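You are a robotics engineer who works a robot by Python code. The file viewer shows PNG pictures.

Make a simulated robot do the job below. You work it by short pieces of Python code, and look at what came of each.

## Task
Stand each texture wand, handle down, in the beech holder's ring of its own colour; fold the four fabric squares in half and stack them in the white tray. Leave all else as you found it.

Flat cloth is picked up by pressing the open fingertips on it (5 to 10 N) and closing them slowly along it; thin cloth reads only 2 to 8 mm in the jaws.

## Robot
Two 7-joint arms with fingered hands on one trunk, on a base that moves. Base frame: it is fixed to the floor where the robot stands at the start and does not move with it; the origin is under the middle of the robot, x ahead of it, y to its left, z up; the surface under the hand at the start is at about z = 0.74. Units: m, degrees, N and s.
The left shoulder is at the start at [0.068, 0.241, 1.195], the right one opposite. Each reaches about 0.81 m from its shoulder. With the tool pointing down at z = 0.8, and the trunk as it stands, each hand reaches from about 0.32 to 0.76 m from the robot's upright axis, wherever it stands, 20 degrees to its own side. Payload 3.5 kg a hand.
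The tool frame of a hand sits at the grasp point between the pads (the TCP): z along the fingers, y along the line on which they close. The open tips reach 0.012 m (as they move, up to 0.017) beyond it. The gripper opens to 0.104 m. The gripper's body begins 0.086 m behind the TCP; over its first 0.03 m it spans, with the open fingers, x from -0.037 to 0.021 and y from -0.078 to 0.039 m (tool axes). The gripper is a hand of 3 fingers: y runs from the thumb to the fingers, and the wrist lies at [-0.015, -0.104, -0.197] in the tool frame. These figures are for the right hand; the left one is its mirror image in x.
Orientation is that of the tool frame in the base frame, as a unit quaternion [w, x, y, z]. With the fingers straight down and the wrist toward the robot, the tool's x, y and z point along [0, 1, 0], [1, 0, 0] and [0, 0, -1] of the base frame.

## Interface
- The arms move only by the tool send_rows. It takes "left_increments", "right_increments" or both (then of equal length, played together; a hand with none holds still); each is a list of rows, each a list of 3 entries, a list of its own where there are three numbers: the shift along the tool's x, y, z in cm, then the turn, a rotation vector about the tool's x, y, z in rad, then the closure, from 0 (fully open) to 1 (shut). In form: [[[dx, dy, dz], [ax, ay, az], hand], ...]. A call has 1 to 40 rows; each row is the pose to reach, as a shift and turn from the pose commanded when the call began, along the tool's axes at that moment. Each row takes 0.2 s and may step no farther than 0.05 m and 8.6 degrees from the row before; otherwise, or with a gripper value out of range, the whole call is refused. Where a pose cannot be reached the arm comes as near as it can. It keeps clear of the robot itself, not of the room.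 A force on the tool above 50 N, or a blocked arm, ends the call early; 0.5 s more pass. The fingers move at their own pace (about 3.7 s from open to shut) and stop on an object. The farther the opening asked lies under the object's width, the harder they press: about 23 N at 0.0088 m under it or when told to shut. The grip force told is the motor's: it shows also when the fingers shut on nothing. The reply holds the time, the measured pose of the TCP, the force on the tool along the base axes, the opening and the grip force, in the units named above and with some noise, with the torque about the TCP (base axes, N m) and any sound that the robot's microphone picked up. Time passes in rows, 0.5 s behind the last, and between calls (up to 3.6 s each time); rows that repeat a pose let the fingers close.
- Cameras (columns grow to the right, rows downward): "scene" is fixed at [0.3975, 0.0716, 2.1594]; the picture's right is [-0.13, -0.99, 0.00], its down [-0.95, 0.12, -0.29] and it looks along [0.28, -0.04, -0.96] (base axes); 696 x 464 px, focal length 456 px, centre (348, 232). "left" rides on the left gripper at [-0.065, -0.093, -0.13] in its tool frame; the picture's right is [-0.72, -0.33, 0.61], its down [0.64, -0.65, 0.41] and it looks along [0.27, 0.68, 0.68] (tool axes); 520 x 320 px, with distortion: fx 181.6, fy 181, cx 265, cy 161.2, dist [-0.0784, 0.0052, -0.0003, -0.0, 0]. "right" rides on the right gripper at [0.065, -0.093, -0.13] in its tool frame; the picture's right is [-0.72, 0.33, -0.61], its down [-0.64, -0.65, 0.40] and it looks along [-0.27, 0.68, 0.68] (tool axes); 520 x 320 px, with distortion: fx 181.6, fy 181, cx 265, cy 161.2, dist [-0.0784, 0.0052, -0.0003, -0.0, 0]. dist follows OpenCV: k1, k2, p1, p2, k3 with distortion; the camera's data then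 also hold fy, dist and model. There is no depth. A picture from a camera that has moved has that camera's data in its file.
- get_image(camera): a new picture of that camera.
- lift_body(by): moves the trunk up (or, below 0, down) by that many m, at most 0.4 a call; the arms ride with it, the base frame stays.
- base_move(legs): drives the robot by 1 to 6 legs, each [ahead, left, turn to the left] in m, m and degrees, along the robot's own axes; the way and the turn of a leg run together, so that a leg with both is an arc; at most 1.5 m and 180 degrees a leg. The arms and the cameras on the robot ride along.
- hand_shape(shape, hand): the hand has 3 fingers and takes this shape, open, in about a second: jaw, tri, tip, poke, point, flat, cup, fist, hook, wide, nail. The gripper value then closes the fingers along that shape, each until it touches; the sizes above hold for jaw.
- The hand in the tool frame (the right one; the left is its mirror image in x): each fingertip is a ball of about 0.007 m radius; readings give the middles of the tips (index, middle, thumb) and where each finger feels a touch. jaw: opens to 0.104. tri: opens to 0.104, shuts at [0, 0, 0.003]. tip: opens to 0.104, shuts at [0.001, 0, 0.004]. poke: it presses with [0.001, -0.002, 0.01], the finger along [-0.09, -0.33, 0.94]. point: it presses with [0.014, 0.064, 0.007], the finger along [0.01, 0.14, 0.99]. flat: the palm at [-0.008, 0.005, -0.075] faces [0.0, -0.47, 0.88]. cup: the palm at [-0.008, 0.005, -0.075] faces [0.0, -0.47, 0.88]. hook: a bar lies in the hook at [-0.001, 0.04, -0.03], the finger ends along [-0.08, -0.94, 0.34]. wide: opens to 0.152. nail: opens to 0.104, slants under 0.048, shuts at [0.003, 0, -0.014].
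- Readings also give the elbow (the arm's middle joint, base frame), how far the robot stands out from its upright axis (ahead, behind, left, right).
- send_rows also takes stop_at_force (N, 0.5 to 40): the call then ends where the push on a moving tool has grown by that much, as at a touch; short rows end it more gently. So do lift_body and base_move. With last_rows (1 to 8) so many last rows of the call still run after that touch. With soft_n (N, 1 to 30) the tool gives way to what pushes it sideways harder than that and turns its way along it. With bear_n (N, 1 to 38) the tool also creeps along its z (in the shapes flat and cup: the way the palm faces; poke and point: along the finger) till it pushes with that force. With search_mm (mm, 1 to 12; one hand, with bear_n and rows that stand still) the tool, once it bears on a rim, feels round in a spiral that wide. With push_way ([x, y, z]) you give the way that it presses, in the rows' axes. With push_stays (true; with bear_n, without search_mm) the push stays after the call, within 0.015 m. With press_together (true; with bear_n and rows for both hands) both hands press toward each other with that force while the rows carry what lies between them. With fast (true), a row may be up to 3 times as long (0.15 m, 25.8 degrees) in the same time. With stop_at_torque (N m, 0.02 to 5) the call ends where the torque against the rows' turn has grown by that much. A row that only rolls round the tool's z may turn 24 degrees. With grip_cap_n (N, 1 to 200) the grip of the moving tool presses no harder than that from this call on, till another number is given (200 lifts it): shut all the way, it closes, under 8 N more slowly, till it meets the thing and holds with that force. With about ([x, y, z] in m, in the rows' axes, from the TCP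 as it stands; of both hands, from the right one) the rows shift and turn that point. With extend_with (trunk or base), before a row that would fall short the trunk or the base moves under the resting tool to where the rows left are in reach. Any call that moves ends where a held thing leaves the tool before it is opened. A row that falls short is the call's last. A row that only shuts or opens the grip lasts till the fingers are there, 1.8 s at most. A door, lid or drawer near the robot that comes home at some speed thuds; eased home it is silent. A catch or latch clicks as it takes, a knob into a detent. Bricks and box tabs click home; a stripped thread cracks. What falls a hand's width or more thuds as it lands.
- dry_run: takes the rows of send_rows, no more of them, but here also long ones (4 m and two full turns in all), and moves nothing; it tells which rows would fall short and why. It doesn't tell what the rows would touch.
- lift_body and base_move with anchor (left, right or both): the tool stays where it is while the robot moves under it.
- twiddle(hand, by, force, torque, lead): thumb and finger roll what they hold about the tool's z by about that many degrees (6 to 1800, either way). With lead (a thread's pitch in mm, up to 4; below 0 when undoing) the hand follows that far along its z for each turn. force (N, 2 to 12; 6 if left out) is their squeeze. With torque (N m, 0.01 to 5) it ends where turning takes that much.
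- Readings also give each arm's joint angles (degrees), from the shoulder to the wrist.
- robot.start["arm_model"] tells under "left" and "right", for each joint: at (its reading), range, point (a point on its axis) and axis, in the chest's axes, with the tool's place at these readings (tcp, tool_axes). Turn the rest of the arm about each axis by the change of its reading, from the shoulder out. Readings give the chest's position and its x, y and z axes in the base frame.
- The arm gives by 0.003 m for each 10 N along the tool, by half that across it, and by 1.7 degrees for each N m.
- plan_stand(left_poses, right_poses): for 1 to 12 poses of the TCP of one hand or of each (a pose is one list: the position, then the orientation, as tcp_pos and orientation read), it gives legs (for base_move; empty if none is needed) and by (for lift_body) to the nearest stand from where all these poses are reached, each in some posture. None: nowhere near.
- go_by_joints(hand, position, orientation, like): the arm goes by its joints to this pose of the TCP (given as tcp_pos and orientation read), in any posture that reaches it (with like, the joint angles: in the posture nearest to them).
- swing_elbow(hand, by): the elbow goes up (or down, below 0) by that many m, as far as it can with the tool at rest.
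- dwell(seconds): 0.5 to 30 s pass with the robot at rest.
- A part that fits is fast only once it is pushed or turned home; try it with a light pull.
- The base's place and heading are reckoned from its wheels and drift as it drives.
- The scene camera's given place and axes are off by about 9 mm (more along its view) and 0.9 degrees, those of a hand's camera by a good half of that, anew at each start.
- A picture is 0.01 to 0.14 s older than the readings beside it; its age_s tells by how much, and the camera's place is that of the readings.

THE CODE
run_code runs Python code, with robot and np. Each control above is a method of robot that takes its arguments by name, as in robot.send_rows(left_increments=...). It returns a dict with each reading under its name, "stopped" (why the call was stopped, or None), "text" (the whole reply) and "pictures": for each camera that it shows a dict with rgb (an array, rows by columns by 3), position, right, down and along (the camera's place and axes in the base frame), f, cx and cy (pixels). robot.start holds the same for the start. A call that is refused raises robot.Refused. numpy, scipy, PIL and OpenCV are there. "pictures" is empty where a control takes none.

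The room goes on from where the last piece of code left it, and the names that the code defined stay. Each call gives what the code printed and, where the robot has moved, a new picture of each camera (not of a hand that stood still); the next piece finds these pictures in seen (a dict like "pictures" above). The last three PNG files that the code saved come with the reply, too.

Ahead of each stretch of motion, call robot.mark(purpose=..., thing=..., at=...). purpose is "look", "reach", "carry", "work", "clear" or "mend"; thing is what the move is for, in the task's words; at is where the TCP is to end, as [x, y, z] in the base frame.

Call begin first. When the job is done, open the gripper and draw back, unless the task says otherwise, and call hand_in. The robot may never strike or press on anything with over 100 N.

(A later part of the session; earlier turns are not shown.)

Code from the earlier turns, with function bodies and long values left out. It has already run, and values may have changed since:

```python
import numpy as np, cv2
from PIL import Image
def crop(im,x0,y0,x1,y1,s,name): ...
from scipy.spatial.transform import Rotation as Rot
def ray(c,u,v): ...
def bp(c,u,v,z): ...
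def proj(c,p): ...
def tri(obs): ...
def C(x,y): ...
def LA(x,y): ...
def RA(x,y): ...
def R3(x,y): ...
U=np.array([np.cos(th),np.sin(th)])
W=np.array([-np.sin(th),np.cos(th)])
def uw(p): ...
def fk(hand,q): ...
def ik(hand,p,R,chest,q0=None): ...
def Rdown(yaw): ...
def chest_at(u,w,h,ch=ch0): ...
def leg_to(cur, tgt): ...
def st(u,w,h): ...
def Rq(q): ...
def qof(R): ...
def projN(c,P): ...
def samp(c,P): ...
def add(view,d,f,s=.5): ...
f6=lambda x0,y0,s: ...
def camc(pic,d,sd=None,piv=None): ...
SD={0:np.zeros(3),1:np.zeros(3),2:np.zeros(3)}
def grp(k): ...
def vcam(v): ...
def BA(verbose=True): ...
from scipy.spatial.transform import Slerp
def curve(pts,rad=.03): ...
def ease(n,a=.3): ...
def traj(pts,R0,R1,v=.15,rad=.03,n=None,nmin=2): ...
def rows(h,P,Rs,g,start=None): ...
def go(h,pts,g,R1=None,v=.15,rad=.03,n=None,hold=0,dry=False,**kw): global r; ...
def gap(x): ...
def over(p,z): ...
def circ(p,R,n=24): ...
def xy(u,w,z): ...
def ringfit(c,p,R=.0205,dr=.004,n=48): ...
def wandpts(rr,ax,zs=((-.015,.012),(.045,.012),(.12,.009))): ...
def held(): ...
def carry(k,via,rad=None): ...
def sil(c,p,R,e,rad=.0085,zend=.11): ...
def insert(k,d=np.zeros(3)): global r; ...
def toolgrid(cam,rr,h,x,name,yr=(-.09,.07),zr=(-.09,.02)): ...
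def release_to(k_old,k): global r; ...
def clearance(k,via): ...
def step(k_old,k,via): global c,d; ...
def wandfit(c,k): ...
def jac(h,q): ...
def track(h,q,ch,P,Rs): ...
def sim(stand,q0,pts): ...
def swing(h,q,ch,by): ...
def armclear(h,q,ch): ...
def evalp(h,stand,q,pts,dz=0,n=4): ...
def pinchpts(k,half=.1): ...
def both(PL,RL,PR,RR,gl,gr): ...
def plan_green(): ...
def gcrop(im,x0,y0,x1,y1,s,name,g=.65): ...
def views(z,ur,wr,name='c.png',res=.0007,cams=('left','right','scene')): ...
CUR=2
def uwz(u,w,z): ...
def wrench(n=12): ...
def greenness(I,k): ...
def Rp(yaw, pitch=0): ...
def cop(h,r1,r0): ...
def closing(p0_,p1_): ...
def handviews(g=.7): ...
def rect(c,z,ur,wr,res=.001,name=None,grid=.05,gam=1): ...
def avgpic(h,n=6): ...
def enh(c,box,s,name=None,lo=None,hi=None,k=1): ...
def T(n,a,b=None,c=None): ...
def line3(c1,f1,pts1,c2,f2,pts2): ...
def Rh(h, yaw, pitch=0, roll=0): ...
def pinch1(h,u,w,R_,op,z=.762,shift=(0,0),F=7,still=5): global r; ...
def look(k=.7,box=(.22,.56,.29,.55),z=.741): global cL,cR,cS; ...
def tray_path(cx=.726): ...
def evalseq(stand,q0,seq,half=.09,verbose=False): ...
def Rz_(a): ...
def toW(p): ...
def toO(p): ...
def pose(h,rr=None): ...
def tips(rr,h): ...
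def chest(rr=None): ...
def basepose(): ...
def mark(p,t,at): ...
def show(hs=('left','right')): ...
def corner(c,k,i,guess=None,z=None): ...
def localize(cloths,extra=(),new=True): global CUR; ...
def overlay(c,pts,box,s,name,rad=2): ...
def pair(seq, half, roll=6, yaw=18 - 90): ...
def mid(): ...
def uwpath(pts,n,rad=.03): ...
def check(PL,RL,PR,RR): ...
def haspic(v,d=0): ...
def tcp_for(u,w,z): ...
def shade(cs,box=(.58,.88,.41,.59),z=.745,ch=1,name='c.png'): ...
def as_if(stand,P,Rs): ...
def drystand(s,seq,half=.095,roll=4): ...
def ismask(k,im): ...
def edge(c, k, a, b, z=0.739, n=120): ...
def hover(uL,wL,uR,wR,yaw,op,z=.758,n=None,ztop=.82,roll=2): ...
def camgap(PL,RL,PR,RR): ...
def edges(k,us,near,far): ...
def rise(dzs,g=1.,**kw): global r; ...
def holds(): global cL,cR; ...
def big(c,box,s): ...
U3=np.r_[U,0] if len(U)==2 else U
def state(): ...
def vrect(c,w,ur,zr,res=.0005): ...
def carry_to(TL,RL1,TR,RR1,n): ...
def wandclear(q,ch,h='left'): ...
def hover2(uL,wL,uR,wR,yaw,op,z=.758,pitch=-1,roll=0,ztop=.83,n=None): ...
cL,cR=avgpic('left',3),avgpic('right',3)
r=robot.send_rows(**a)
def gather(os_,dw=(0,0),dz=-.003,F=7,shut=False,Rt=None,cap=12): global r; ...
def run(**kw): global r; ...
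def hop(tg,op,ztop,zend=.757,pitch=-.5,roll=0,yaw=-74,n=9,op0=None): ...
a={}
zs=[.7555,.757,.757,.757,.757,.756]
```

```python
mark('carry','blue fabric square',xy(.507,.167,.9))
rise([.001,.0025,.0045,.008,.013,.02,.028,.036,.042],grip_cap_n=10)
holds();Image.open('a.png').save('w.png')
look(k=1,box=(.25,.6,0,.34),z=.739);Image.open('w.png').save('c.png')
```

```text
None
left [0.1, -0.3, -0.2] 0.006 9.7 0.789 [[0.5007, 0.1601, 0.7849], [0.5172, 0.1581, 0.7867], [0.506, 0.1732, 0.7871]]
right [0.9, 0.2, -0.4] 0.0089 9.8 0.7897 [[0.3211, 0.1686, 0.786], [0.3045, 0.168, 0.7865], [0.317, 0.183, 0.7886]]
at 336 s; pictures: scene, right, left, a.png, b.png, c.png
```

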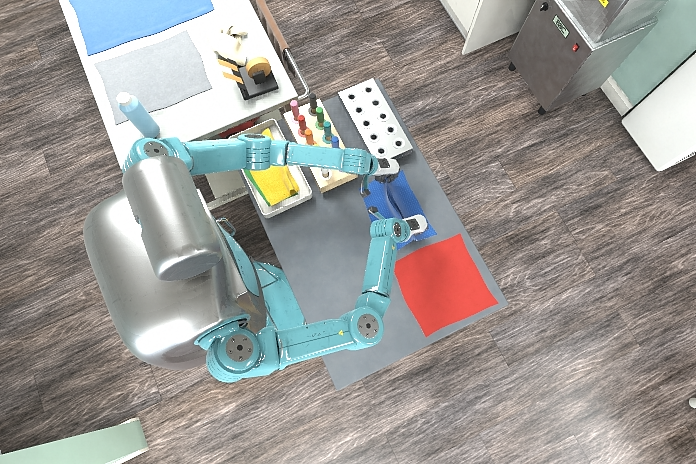

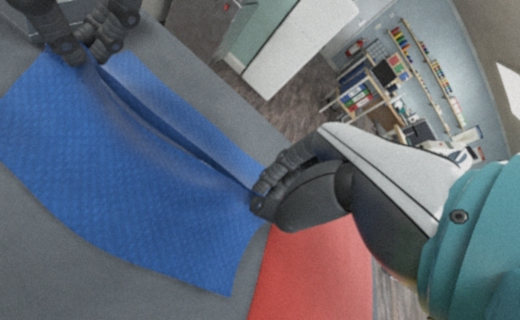

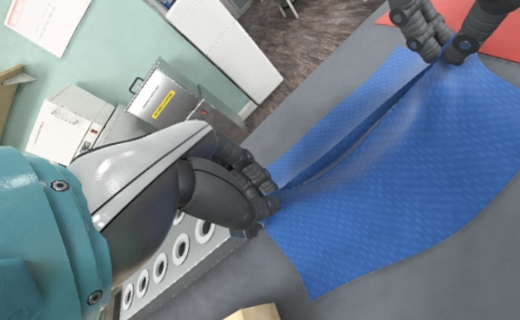

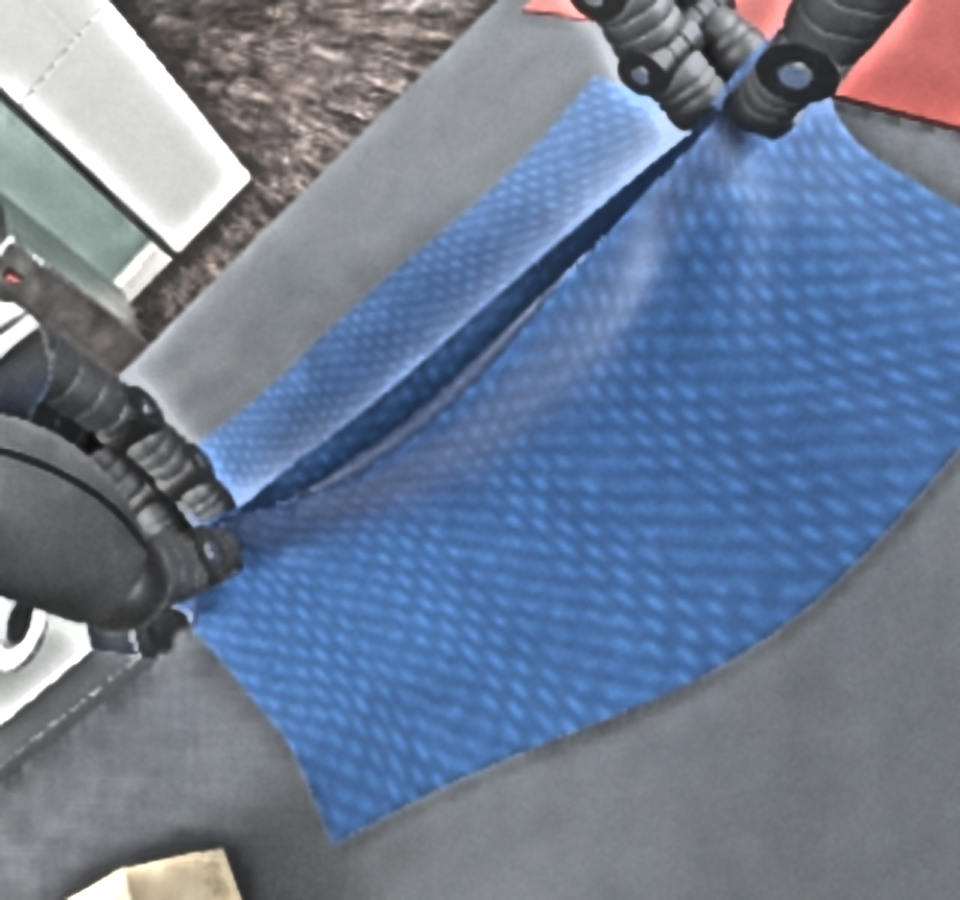

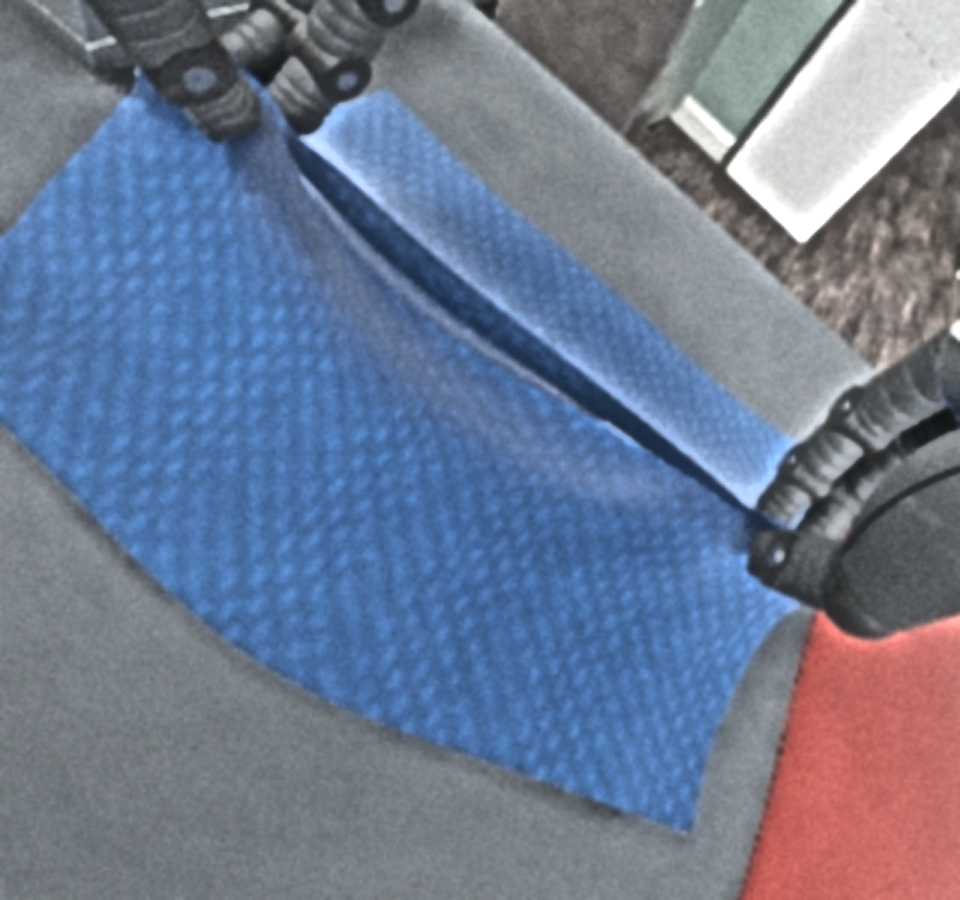

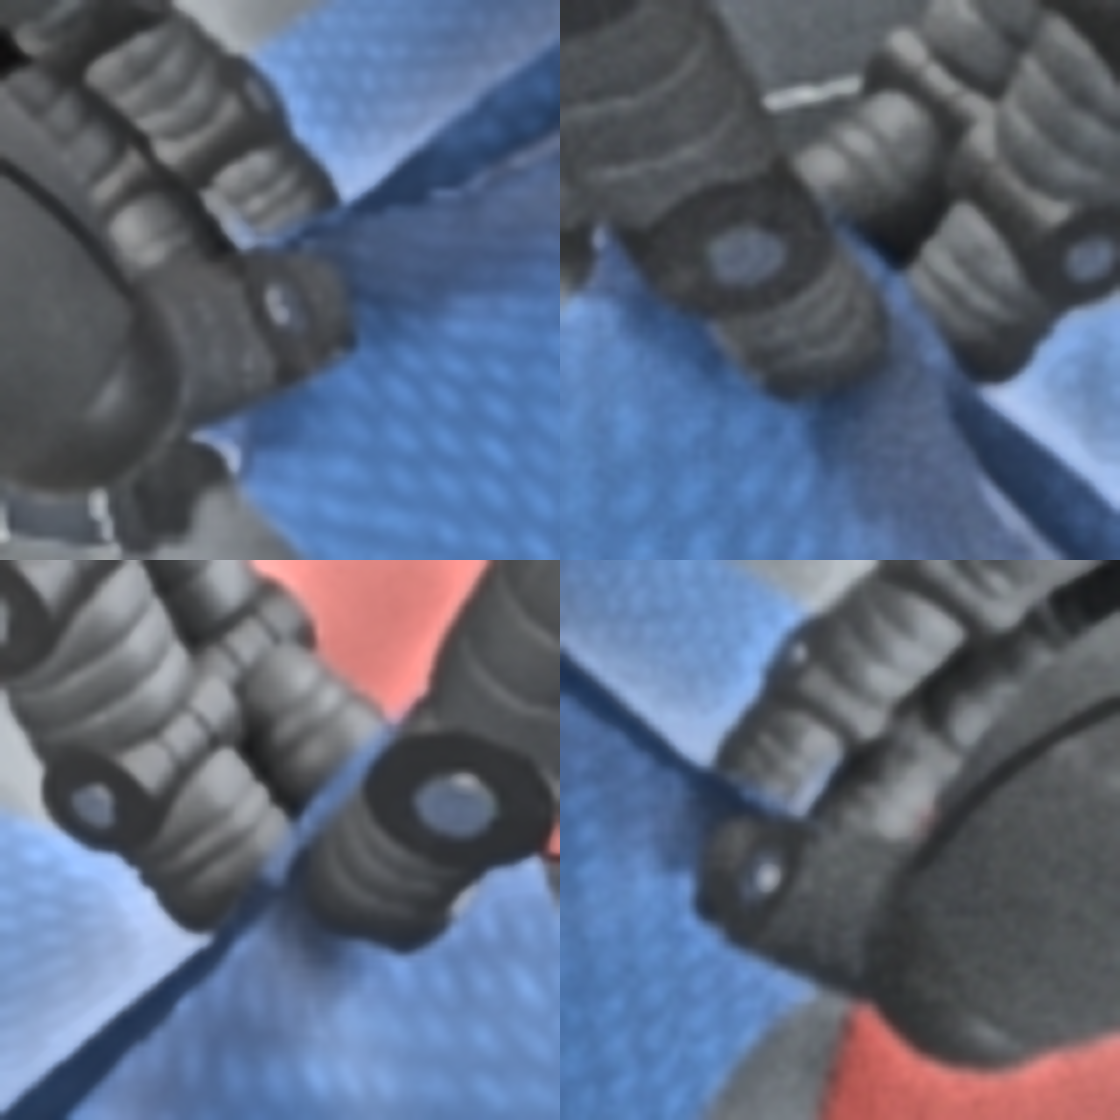

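```python
m,half=mid();print(m,half)
n=13;path=uwpath([m,(m[0],m[1]+.005,.885),(.375,.33,.92)],n,.04);f=np.clip(ease(n),0,1)
d0=(pose('left')[0]-pose('right')[0])/2;d1=U3*half
PL=[];PR=[]
for p,x in zip(path,f):
    d=d0+(d1-d0)*x;d*=half/np.linalg.norm(d);PL.append(xy(*p)+d);PR.append(xy(*p)-d)
RL=list(Slerp([0,1],Rot.from_matrix([pose('left')[1],Rh('left',-72,-4,2)]))(f).as_matrix());RR=list(Slerp([0,1],Rot.from_matrix([pose('right')[1],Rh('right',-72,-4,2)]))(f).as_matrix())
a=both(PL,RL,PR,RR,1.,1.);t=robot.dry_run(**a)['text'];oL=track('left',r['left_joint angles'],chest(),PL,RL)
print(t[:60],min(wandclear(x[0],chest()) for x in oL),min(armclear('left',x[0],chest()) for x in oL),camgap(PL,RL,PR,RR))
if 'every row is in reach' in t:
    run(**a);print(r['left_joint angles'],r['right_joint angles']);state()
    avgpic('scene',4)
    look(box=(.25,.6,0,.34),z=.739)
    Image.fromarray(np.hstack([vrect(c_,.332,(.21,.54),(.76,.96)) for c_ in (cL,cR)])).save('c.png')
```

```text
[0.4115 0.1728 0.7893] 0.09596380828208105
every row is in reach
left fingertips at the last pose, as n 0.045907575099047235 0.2735400921485549 0.062
[45.2, 15.9, -51.1, 119.0, 8.9, -101.8, 54.7] [70.9, 43.2, -78.6, 127.4, 29.6, -88.3, 81.9]
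left [0.2, -1.2, 0.5] 0.006 10.4 0.9197 [[0.4638, 0.3221, 0.9163], [0.4805, 0.3211, 0.9177], [0.4684, 0.3356, 0.9175]]
right [1.9, 0.2, 0.0] 0.0089 9.9 0.9195 [[0.2843, 0.3205, 0.9165], [0.2678, 0.319, 0.9167], [0.2794, 0.3347, 0.9181]]
at 340 s; pictures: scene, right, left, a.png, b.png, c.png
```

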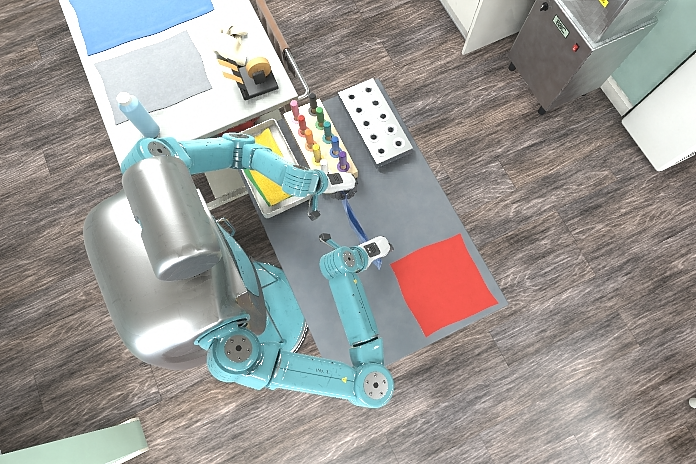

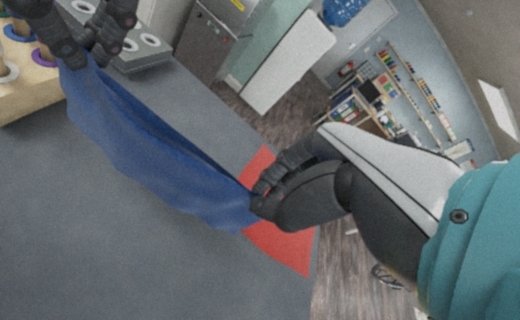

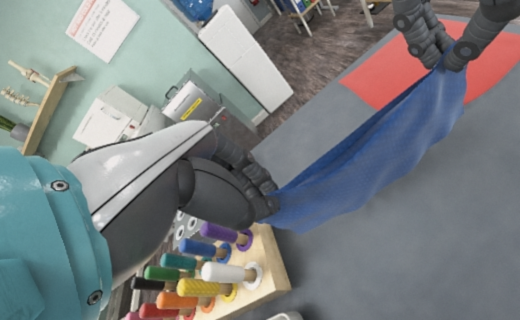

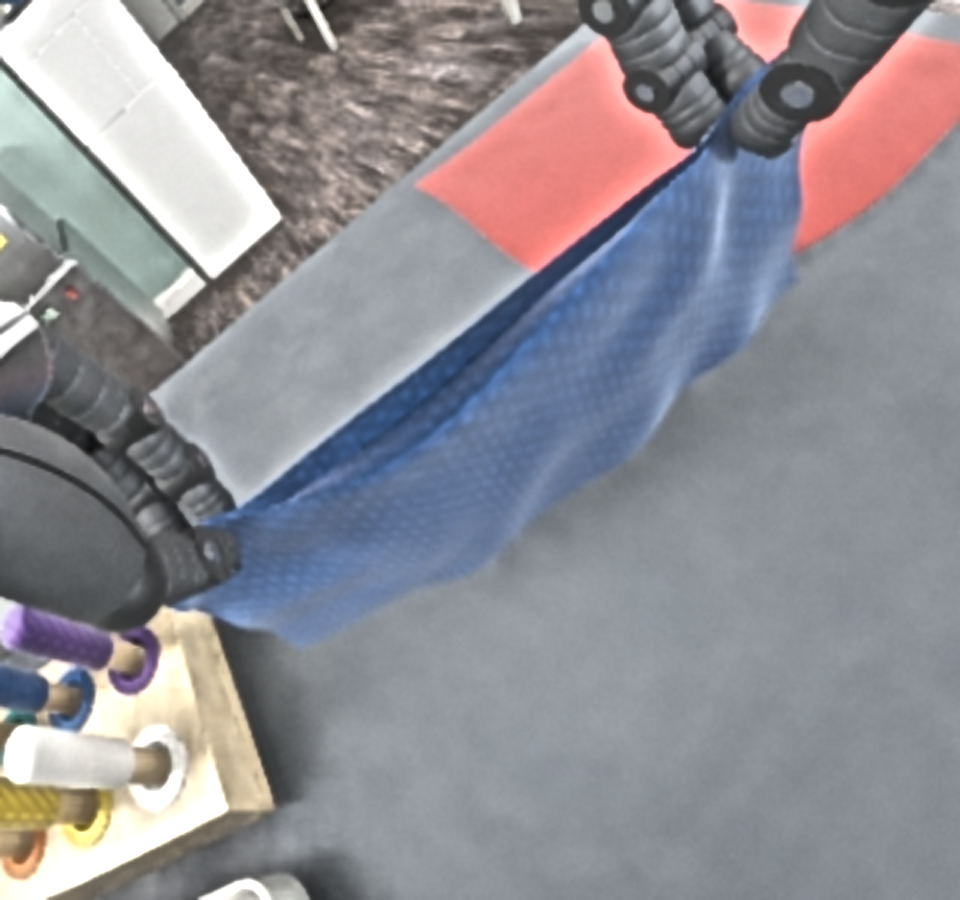

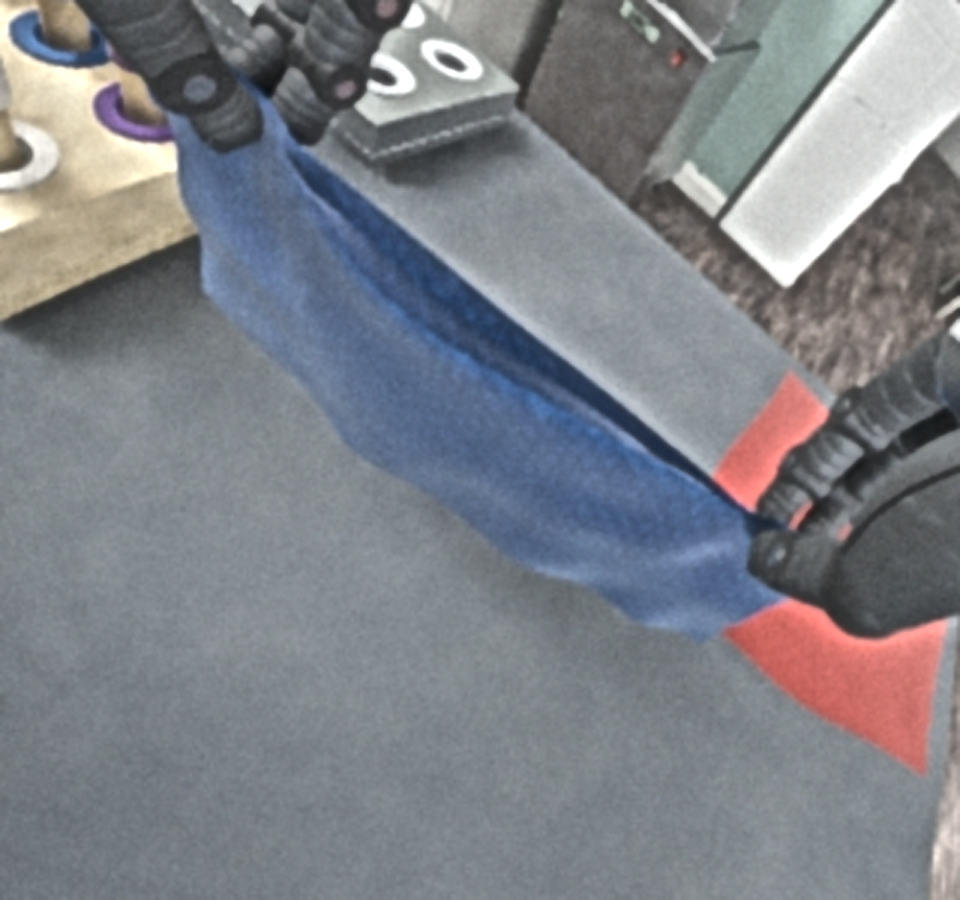

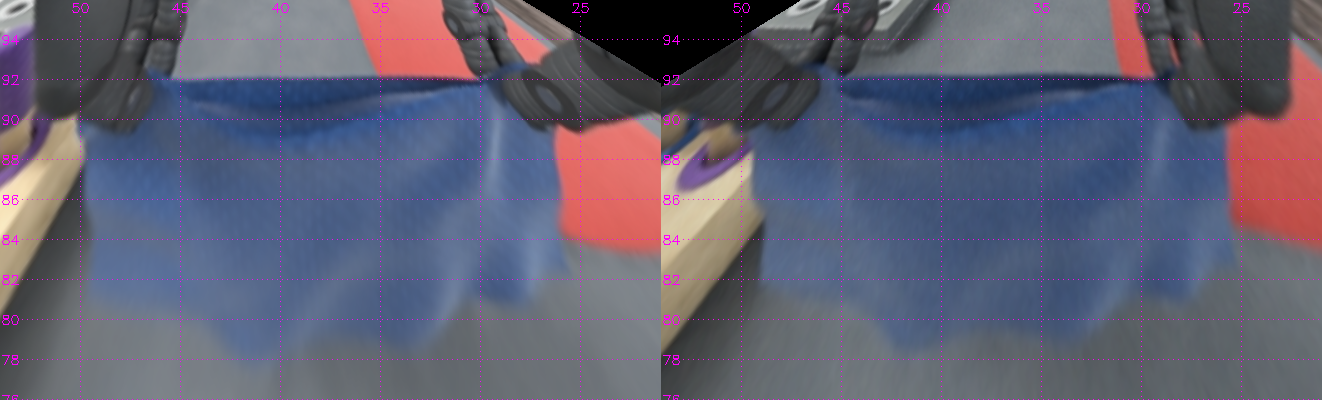

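```python
TS2=(.415,.975,-67)
b=basepose();c0=np.r_[uw(np.array(b[:2])),b[2]-18];q=np.array(r['left_joint angles'])
for x in np.linspace(0,1,6):
    ch=chest_at(*(c0+(np.array(TS2)-c0)*x));a_,b_,_,_=jac('left',q);p=ch[0]+ch[1]@a_
    print(round(armclear('left',q,ch),3),round(wandclear(q,ch),3),np.round(uw(p),3))
r=robot.base_move(legs=[leg_to(basepose(),st(*TS2))])
print(r['stopped'],r['robot x, y, heading']);state()
cc_=localize(['red'])
print(mid(),uw(np.array(basepose()[:2])),basepose()[2]-18)
look(box=(.5,.92,.36,.62),z=.776)
```

```text
0.277 0.113 [0.466 0.329]
0.227 0.083 [0.504 0.369]
0.181 0.076 [0.542 0.412]
0.145 0.098 [0.579 0.457]
0.122 0.139 [0.615 0.505]
0.119 0.188 [0.65  0.556]
None [0.6219, 0.6122, -48.1]
left [0.6, -0.7, -0.1] 0.006 10.7 0.9201 [[0.65, 0.5488, 0.9167], [0.6659, 0.5539, 0.9181], [0.6495, 0.563, 0.9179]]
right [1.9, 1.3, 0.1] 0.0089 9.6 0.9194 [[0.4836, 0.4817, 0.9164], [0.4688, 0.4743, 0.9166], [0.4738, 0.4932, 0.918]]
drift [-10.2   0.3] -0.68 [('r', 'red0', [0.0, 0.0])]
(array([0.5612, 0.5237, 0.9198]), np.float64(0.09591382851288963)) [0.4158 0.9753] -66.77778975456548
at 343 s; pictures: scene, right, left, a.png, b.png, c.png
```

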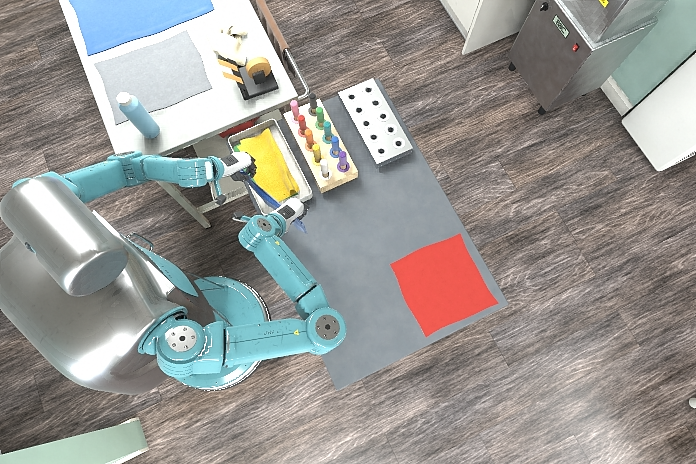

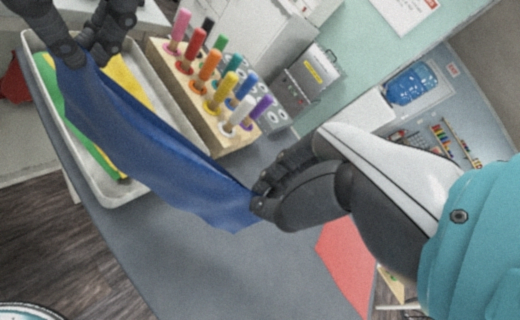

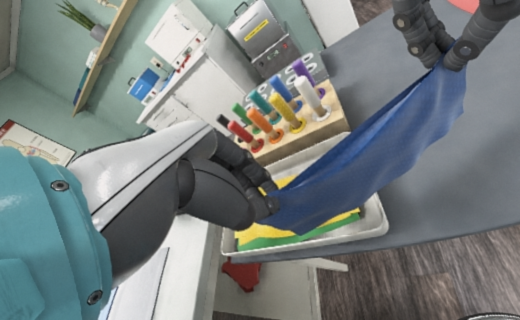

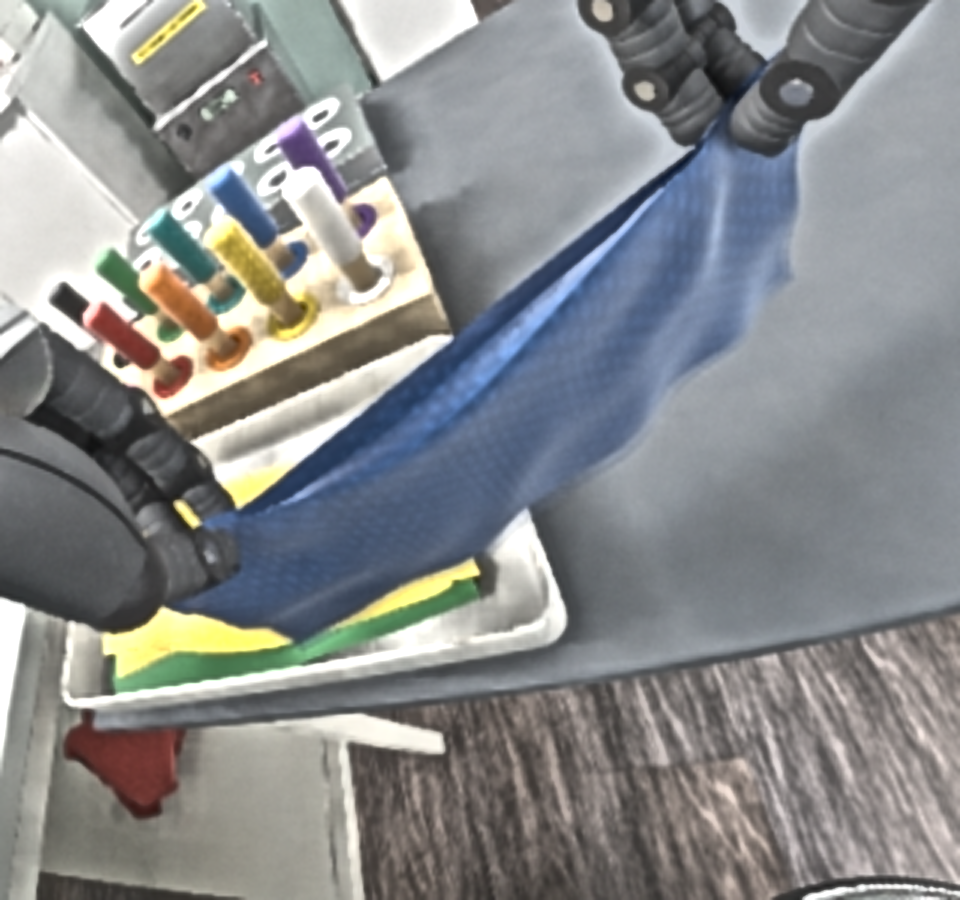

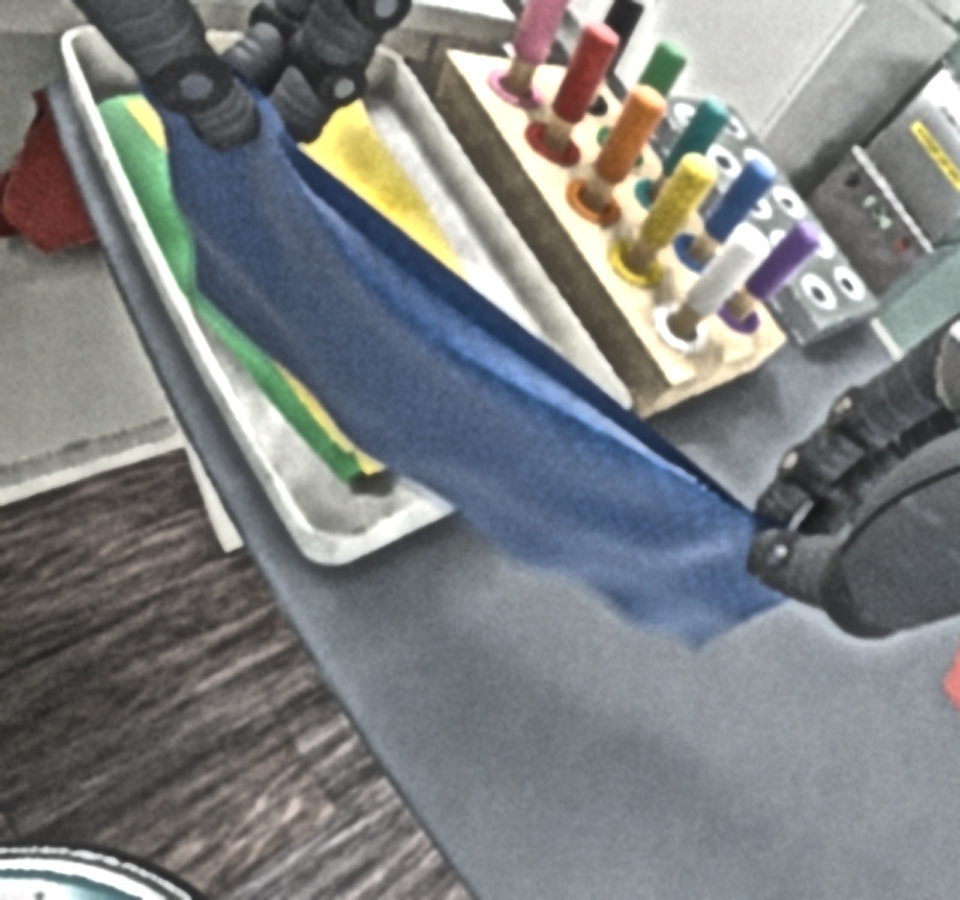

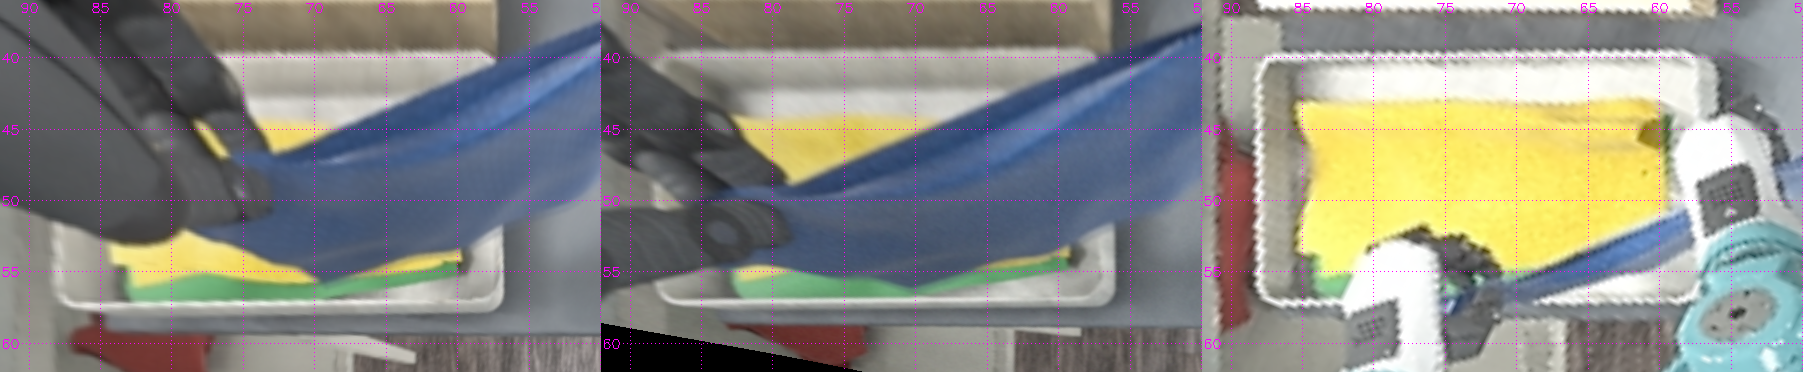

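```python
SD[CUR][:2]+=U[:2]*.001+W[:2]*.003
m,half=mid()
LAY=[(.554,.902,-2),(.551,.89,-1),(.546,.879,0),(.538,.868,1),(.527,.856,2),(.514,.843,3),(.500,.829,4),(.486,.815,5),(.472,.801,6),(.460,.79,7),(.452,.783,8),(.449,.781,8)]
p1=pair([(.732,.556,.914,-3)],half,2)
cp=[list(x) for x in carry_to(p1[0][0],p1[1][0],p1[2][0],p1[3][0],9)]
seq=[(.732,)+x for x in LAY];pp=pair(seq,half,2)
full=[cp[i]+list(pp[i]) for i in range(4)]
t=robot.dry_run(**both(*full,1.,1.))['text'];print(t[:200],check(*full),camgap(*full))
if 'every row is in reach' in t and check(*full)>.04:
    mark('carry','blue fabric square',pp[0][-1])
    run(**both(*[x[:9+6] for x in full],1.,1.));print(mid(),r['left_joint angles'],r['right_joint angles']);state()
    avgpic('scene',3)
    look(box=(.55,.9,.38,.62),z=.772)
```

```text
every row is in reach
left fingertips at the last pose, as now bent (base frame): [[1.177, 0.234, 0.776], [1.194, 0.238, 0.777], [1.178, 0.248, 0.779]]
right fingertips at the last pose, as now bent ( 0.073 0.07
(array([0.7316, 0.5143, 0.8427]), np.float64(0.09554931972546957)) [49.4, 30.4, -39.9, 84.3, 44.3, -67.6, 8.7] [69.1, 3.5, -82.8, 83.3, 26.9, -95.4, 99.2]
left [-0.4, -0.4, 0.7] 0.006 10.5 0.8426 [[0.8208, 0.5069, 0.8383], [0.8375, 0.5056, 0.8395], [0.8255, 0.52, 0.841]]
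right [1.4, 1.2, 0.0] 0.0088 10.1 0.8429 [[0.6422, 0.5054, 0.8389], [0.6257, 0.5038, 0.8387], [0.6372, 0.5193, 0.8421]]
at 348 s; pictures: scene, right, left, a.png, b.png, c.png
```

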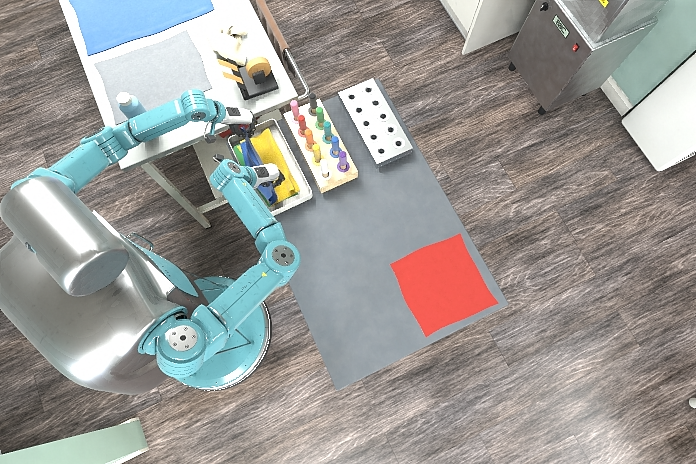

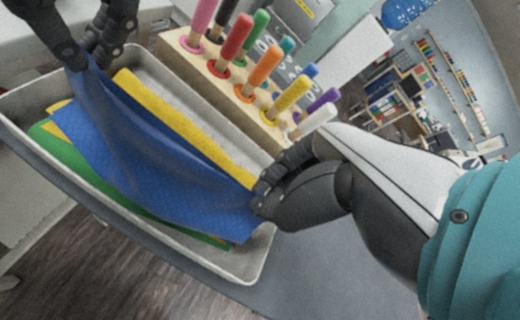

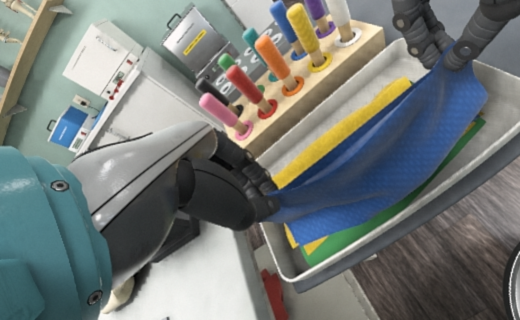

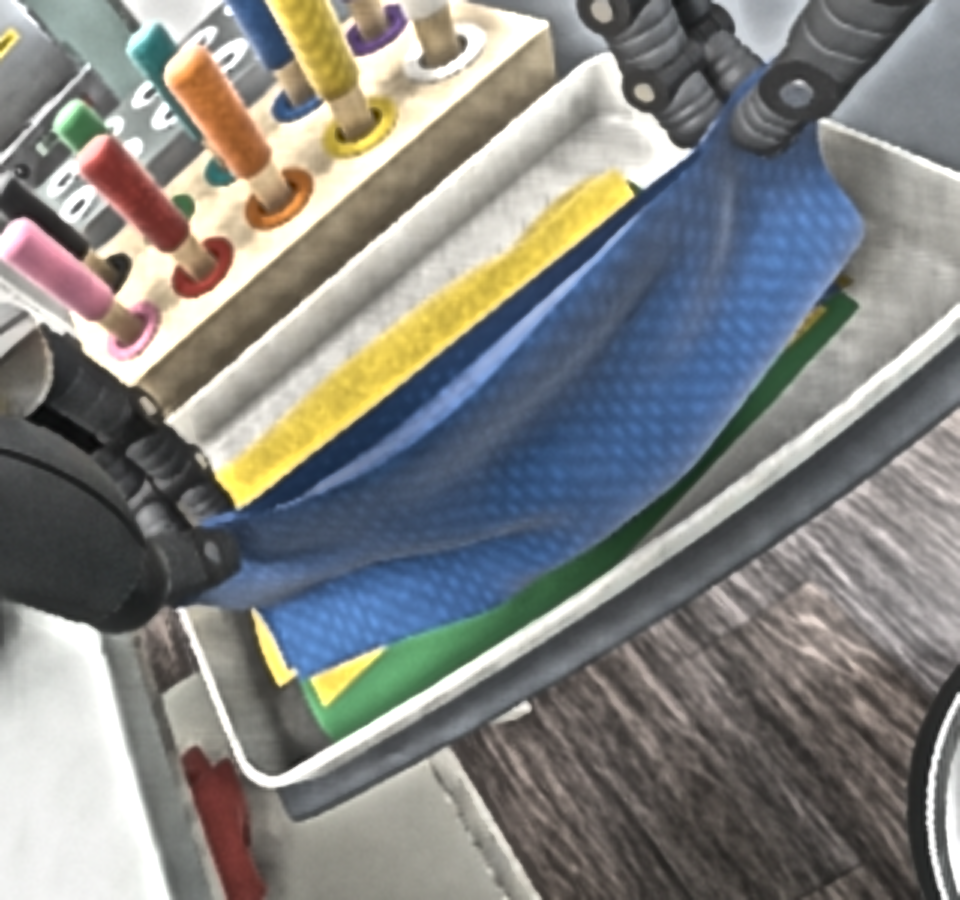

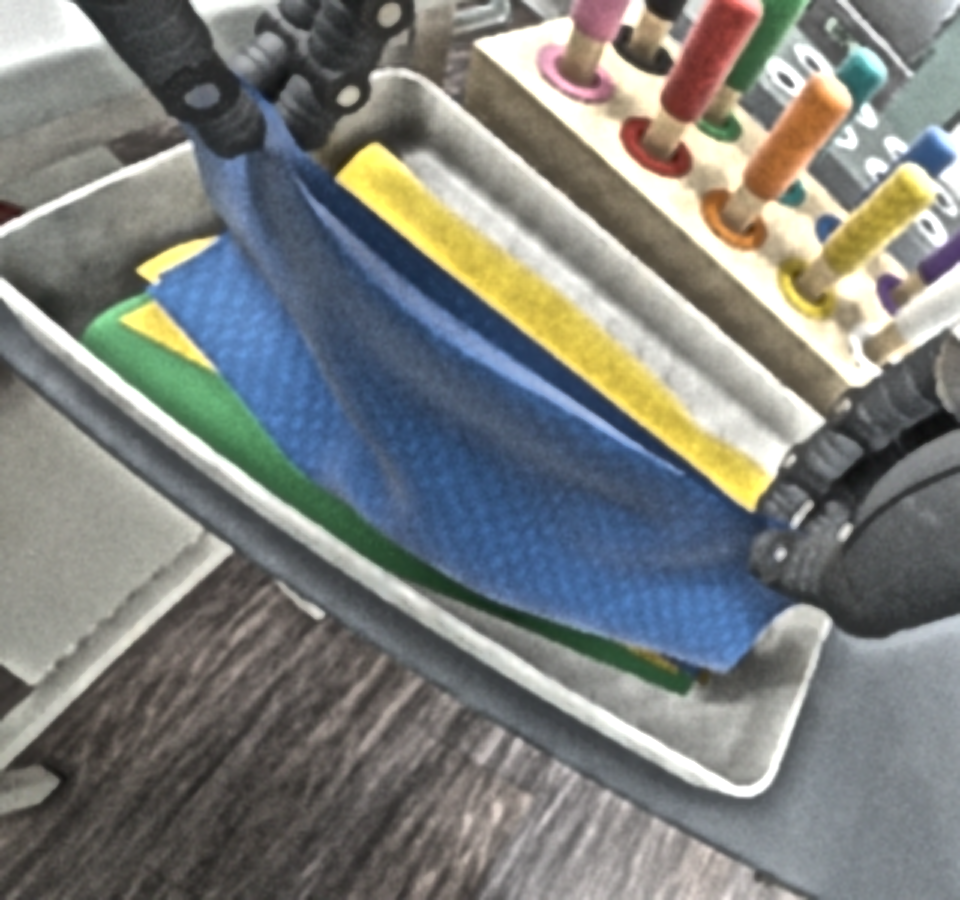

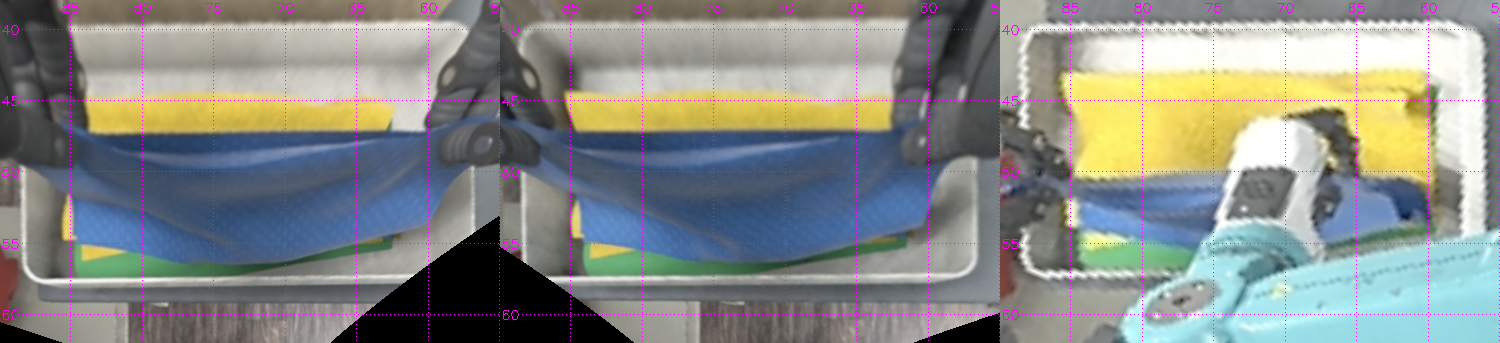

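```python
run(**both(*[x[15:] for x in full],1.,1.));print(mid());state()
avgpic('scene',3)
look(box=(.55,.9,.38,.62),z=.772)
```

```text
(array([0.7325, 0.4493, 0.781 ]), np.float64(0.09595969205869727))
left [-0.2, -0.1, 0.4] 0.006 10.1 0.7806 [[0.822, 0.4421, 0.7755], [0.8387, 0.4406, 0.7767], [0.8269, 0.455, 0.7796]]
right [1.3, 0.5, 0.1] 0.0088 10.4 0.7813 [[0.6426, 0.4409, 0.7765], [0.6252, 0.4391, 0.7771], [0.6377, 0.4545, 0.781]]
at 349 s; pictures: scene, right, left, a.png, b.png, c.png
```

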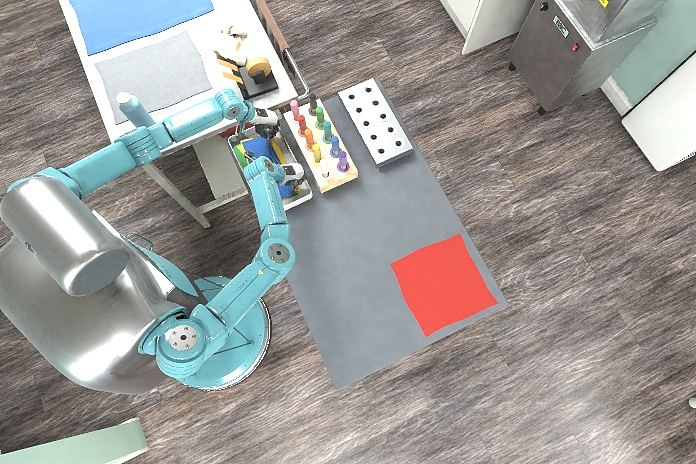

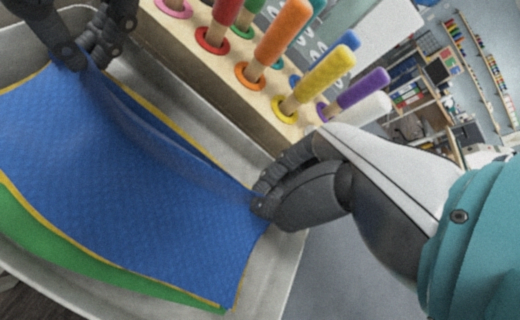

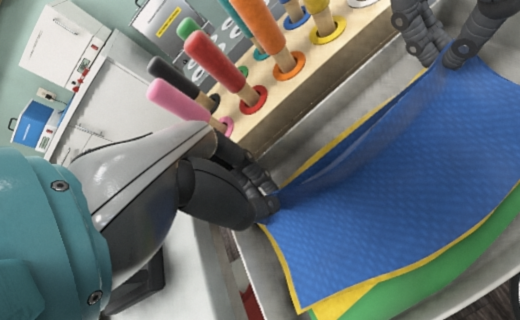

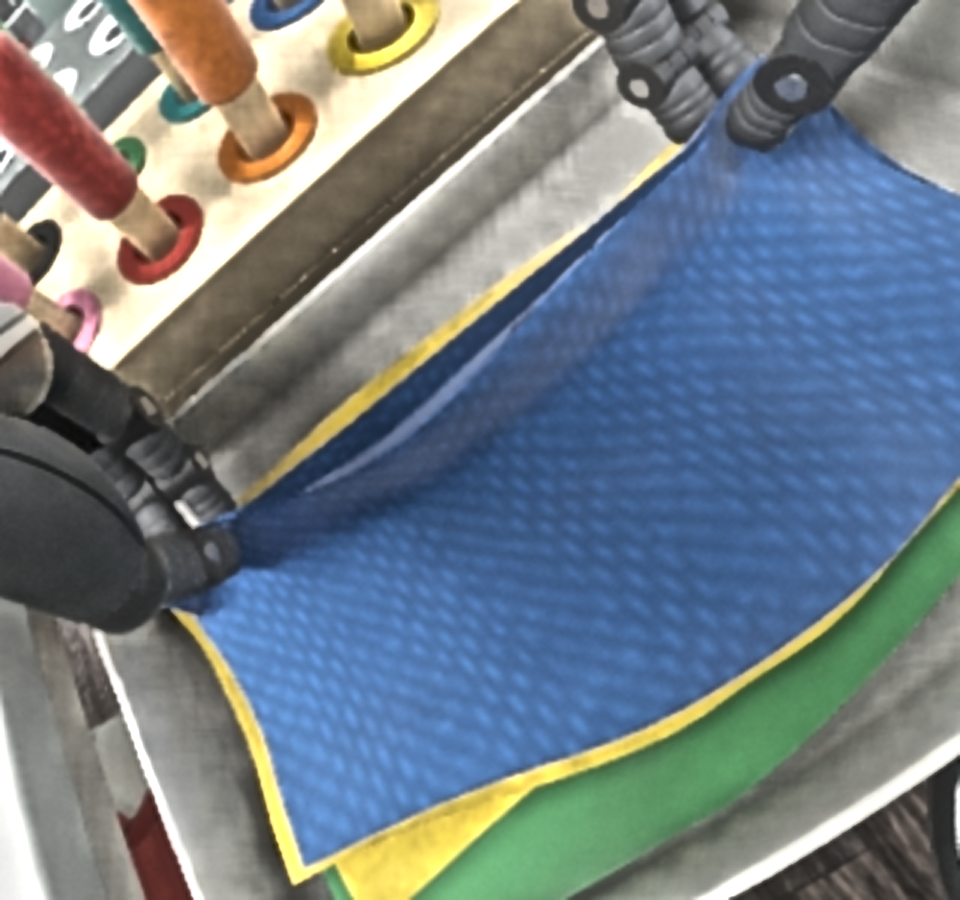

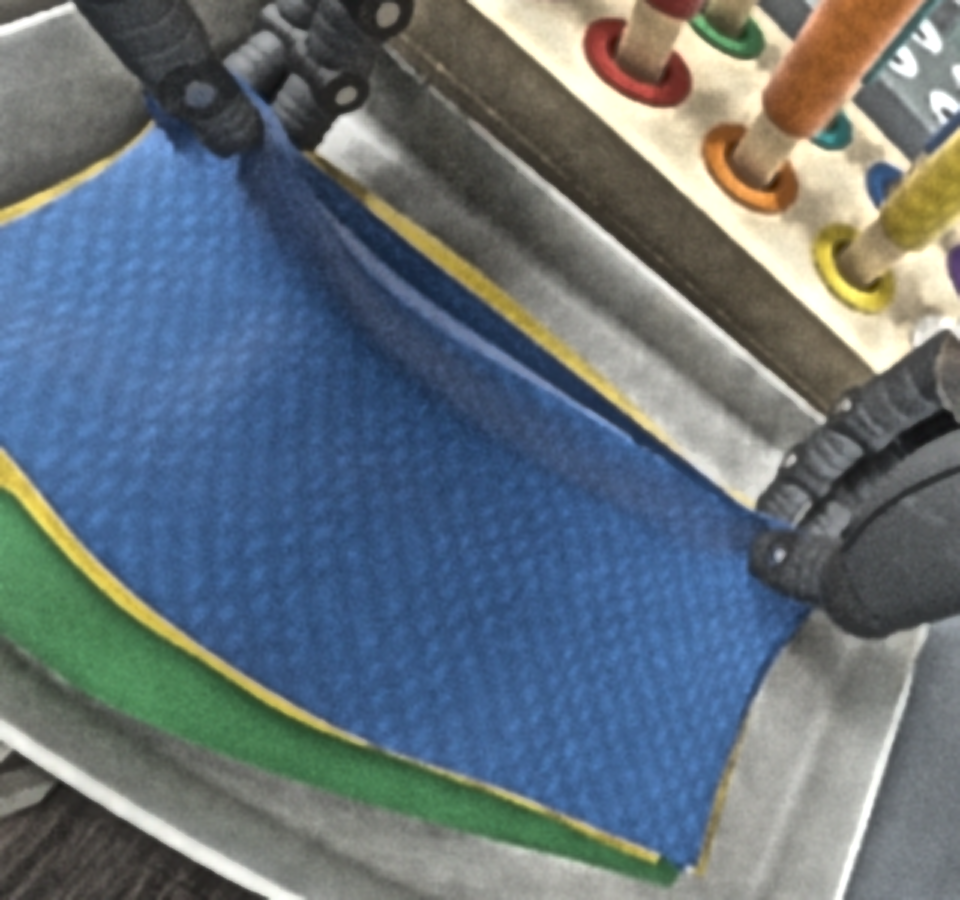

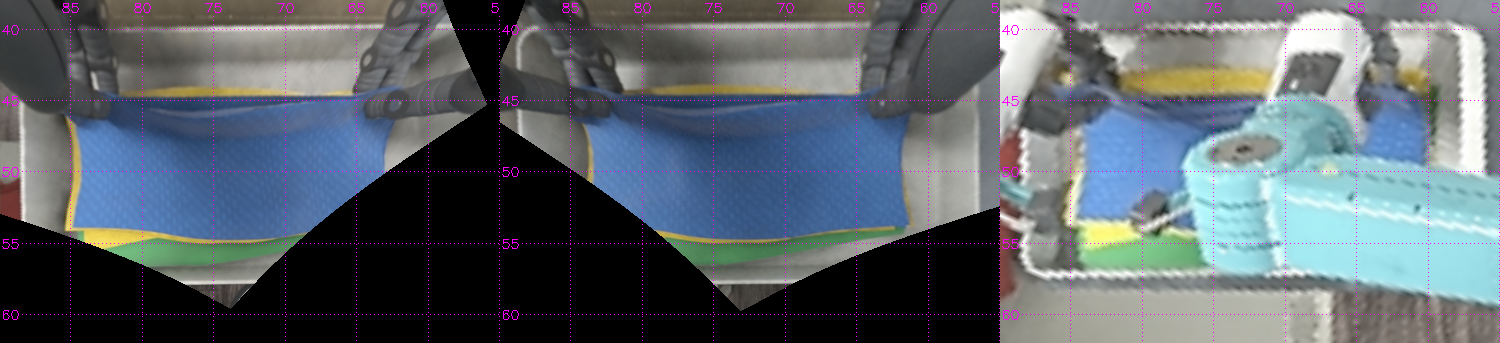

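```python
m,half=mid()
D=[(0,0,8),(0,.0005,8),(-.001,.001,8),(-.003,.003,8),(-.007,.006,8),(-.011,.011,7),(-.013,.02,6),(-.011,.033,5),(-.004,.047,3),(.007,.058,1),(.019,.065,0),(.026,.068,-1)]
seq=[(m[0],m[1]+a_,m[2]+b_,p_) for a_,b_,p_ in D]
pp=pair(seq,half,2);G=[gap(x) for x in [.015,.02,.02,.02,.02,.02,.022,.027,.033,.038,.044,.05]]
a=both(*pp,G,G);t=robot.dry_run(**a)['text'];print(check(*pp),t[:60])
if 'every row is in reach' in t:
    mark('clear','blue fabric square',pp[0][-1])
    run(**a);state()
    avgpic('scene',3)
    look(box=(.55,.9,.38,.62),z=.772)
```

```text
0.077 every row is in reach
left fingertips at the last pose, as n
left [0.6, -0.4, 0.3] 0.0471 0.0 0.849 [[0.8218, 0.4435, 0.8453], [0.8395, 0.4441, 0.8446], [0.8273, 0.5072, 0.8454]]
right [0.9, -0.2, 0.0] 0.0472 0.1 0.8485 [[0.643, 0.4426, 0.8454], [0.6266, 0.4428, 0.8451], [0.6369, 0.5069, 0.8449]]
at 353 s; pictures: scene, right, left, a.png, b.png, c.png
```

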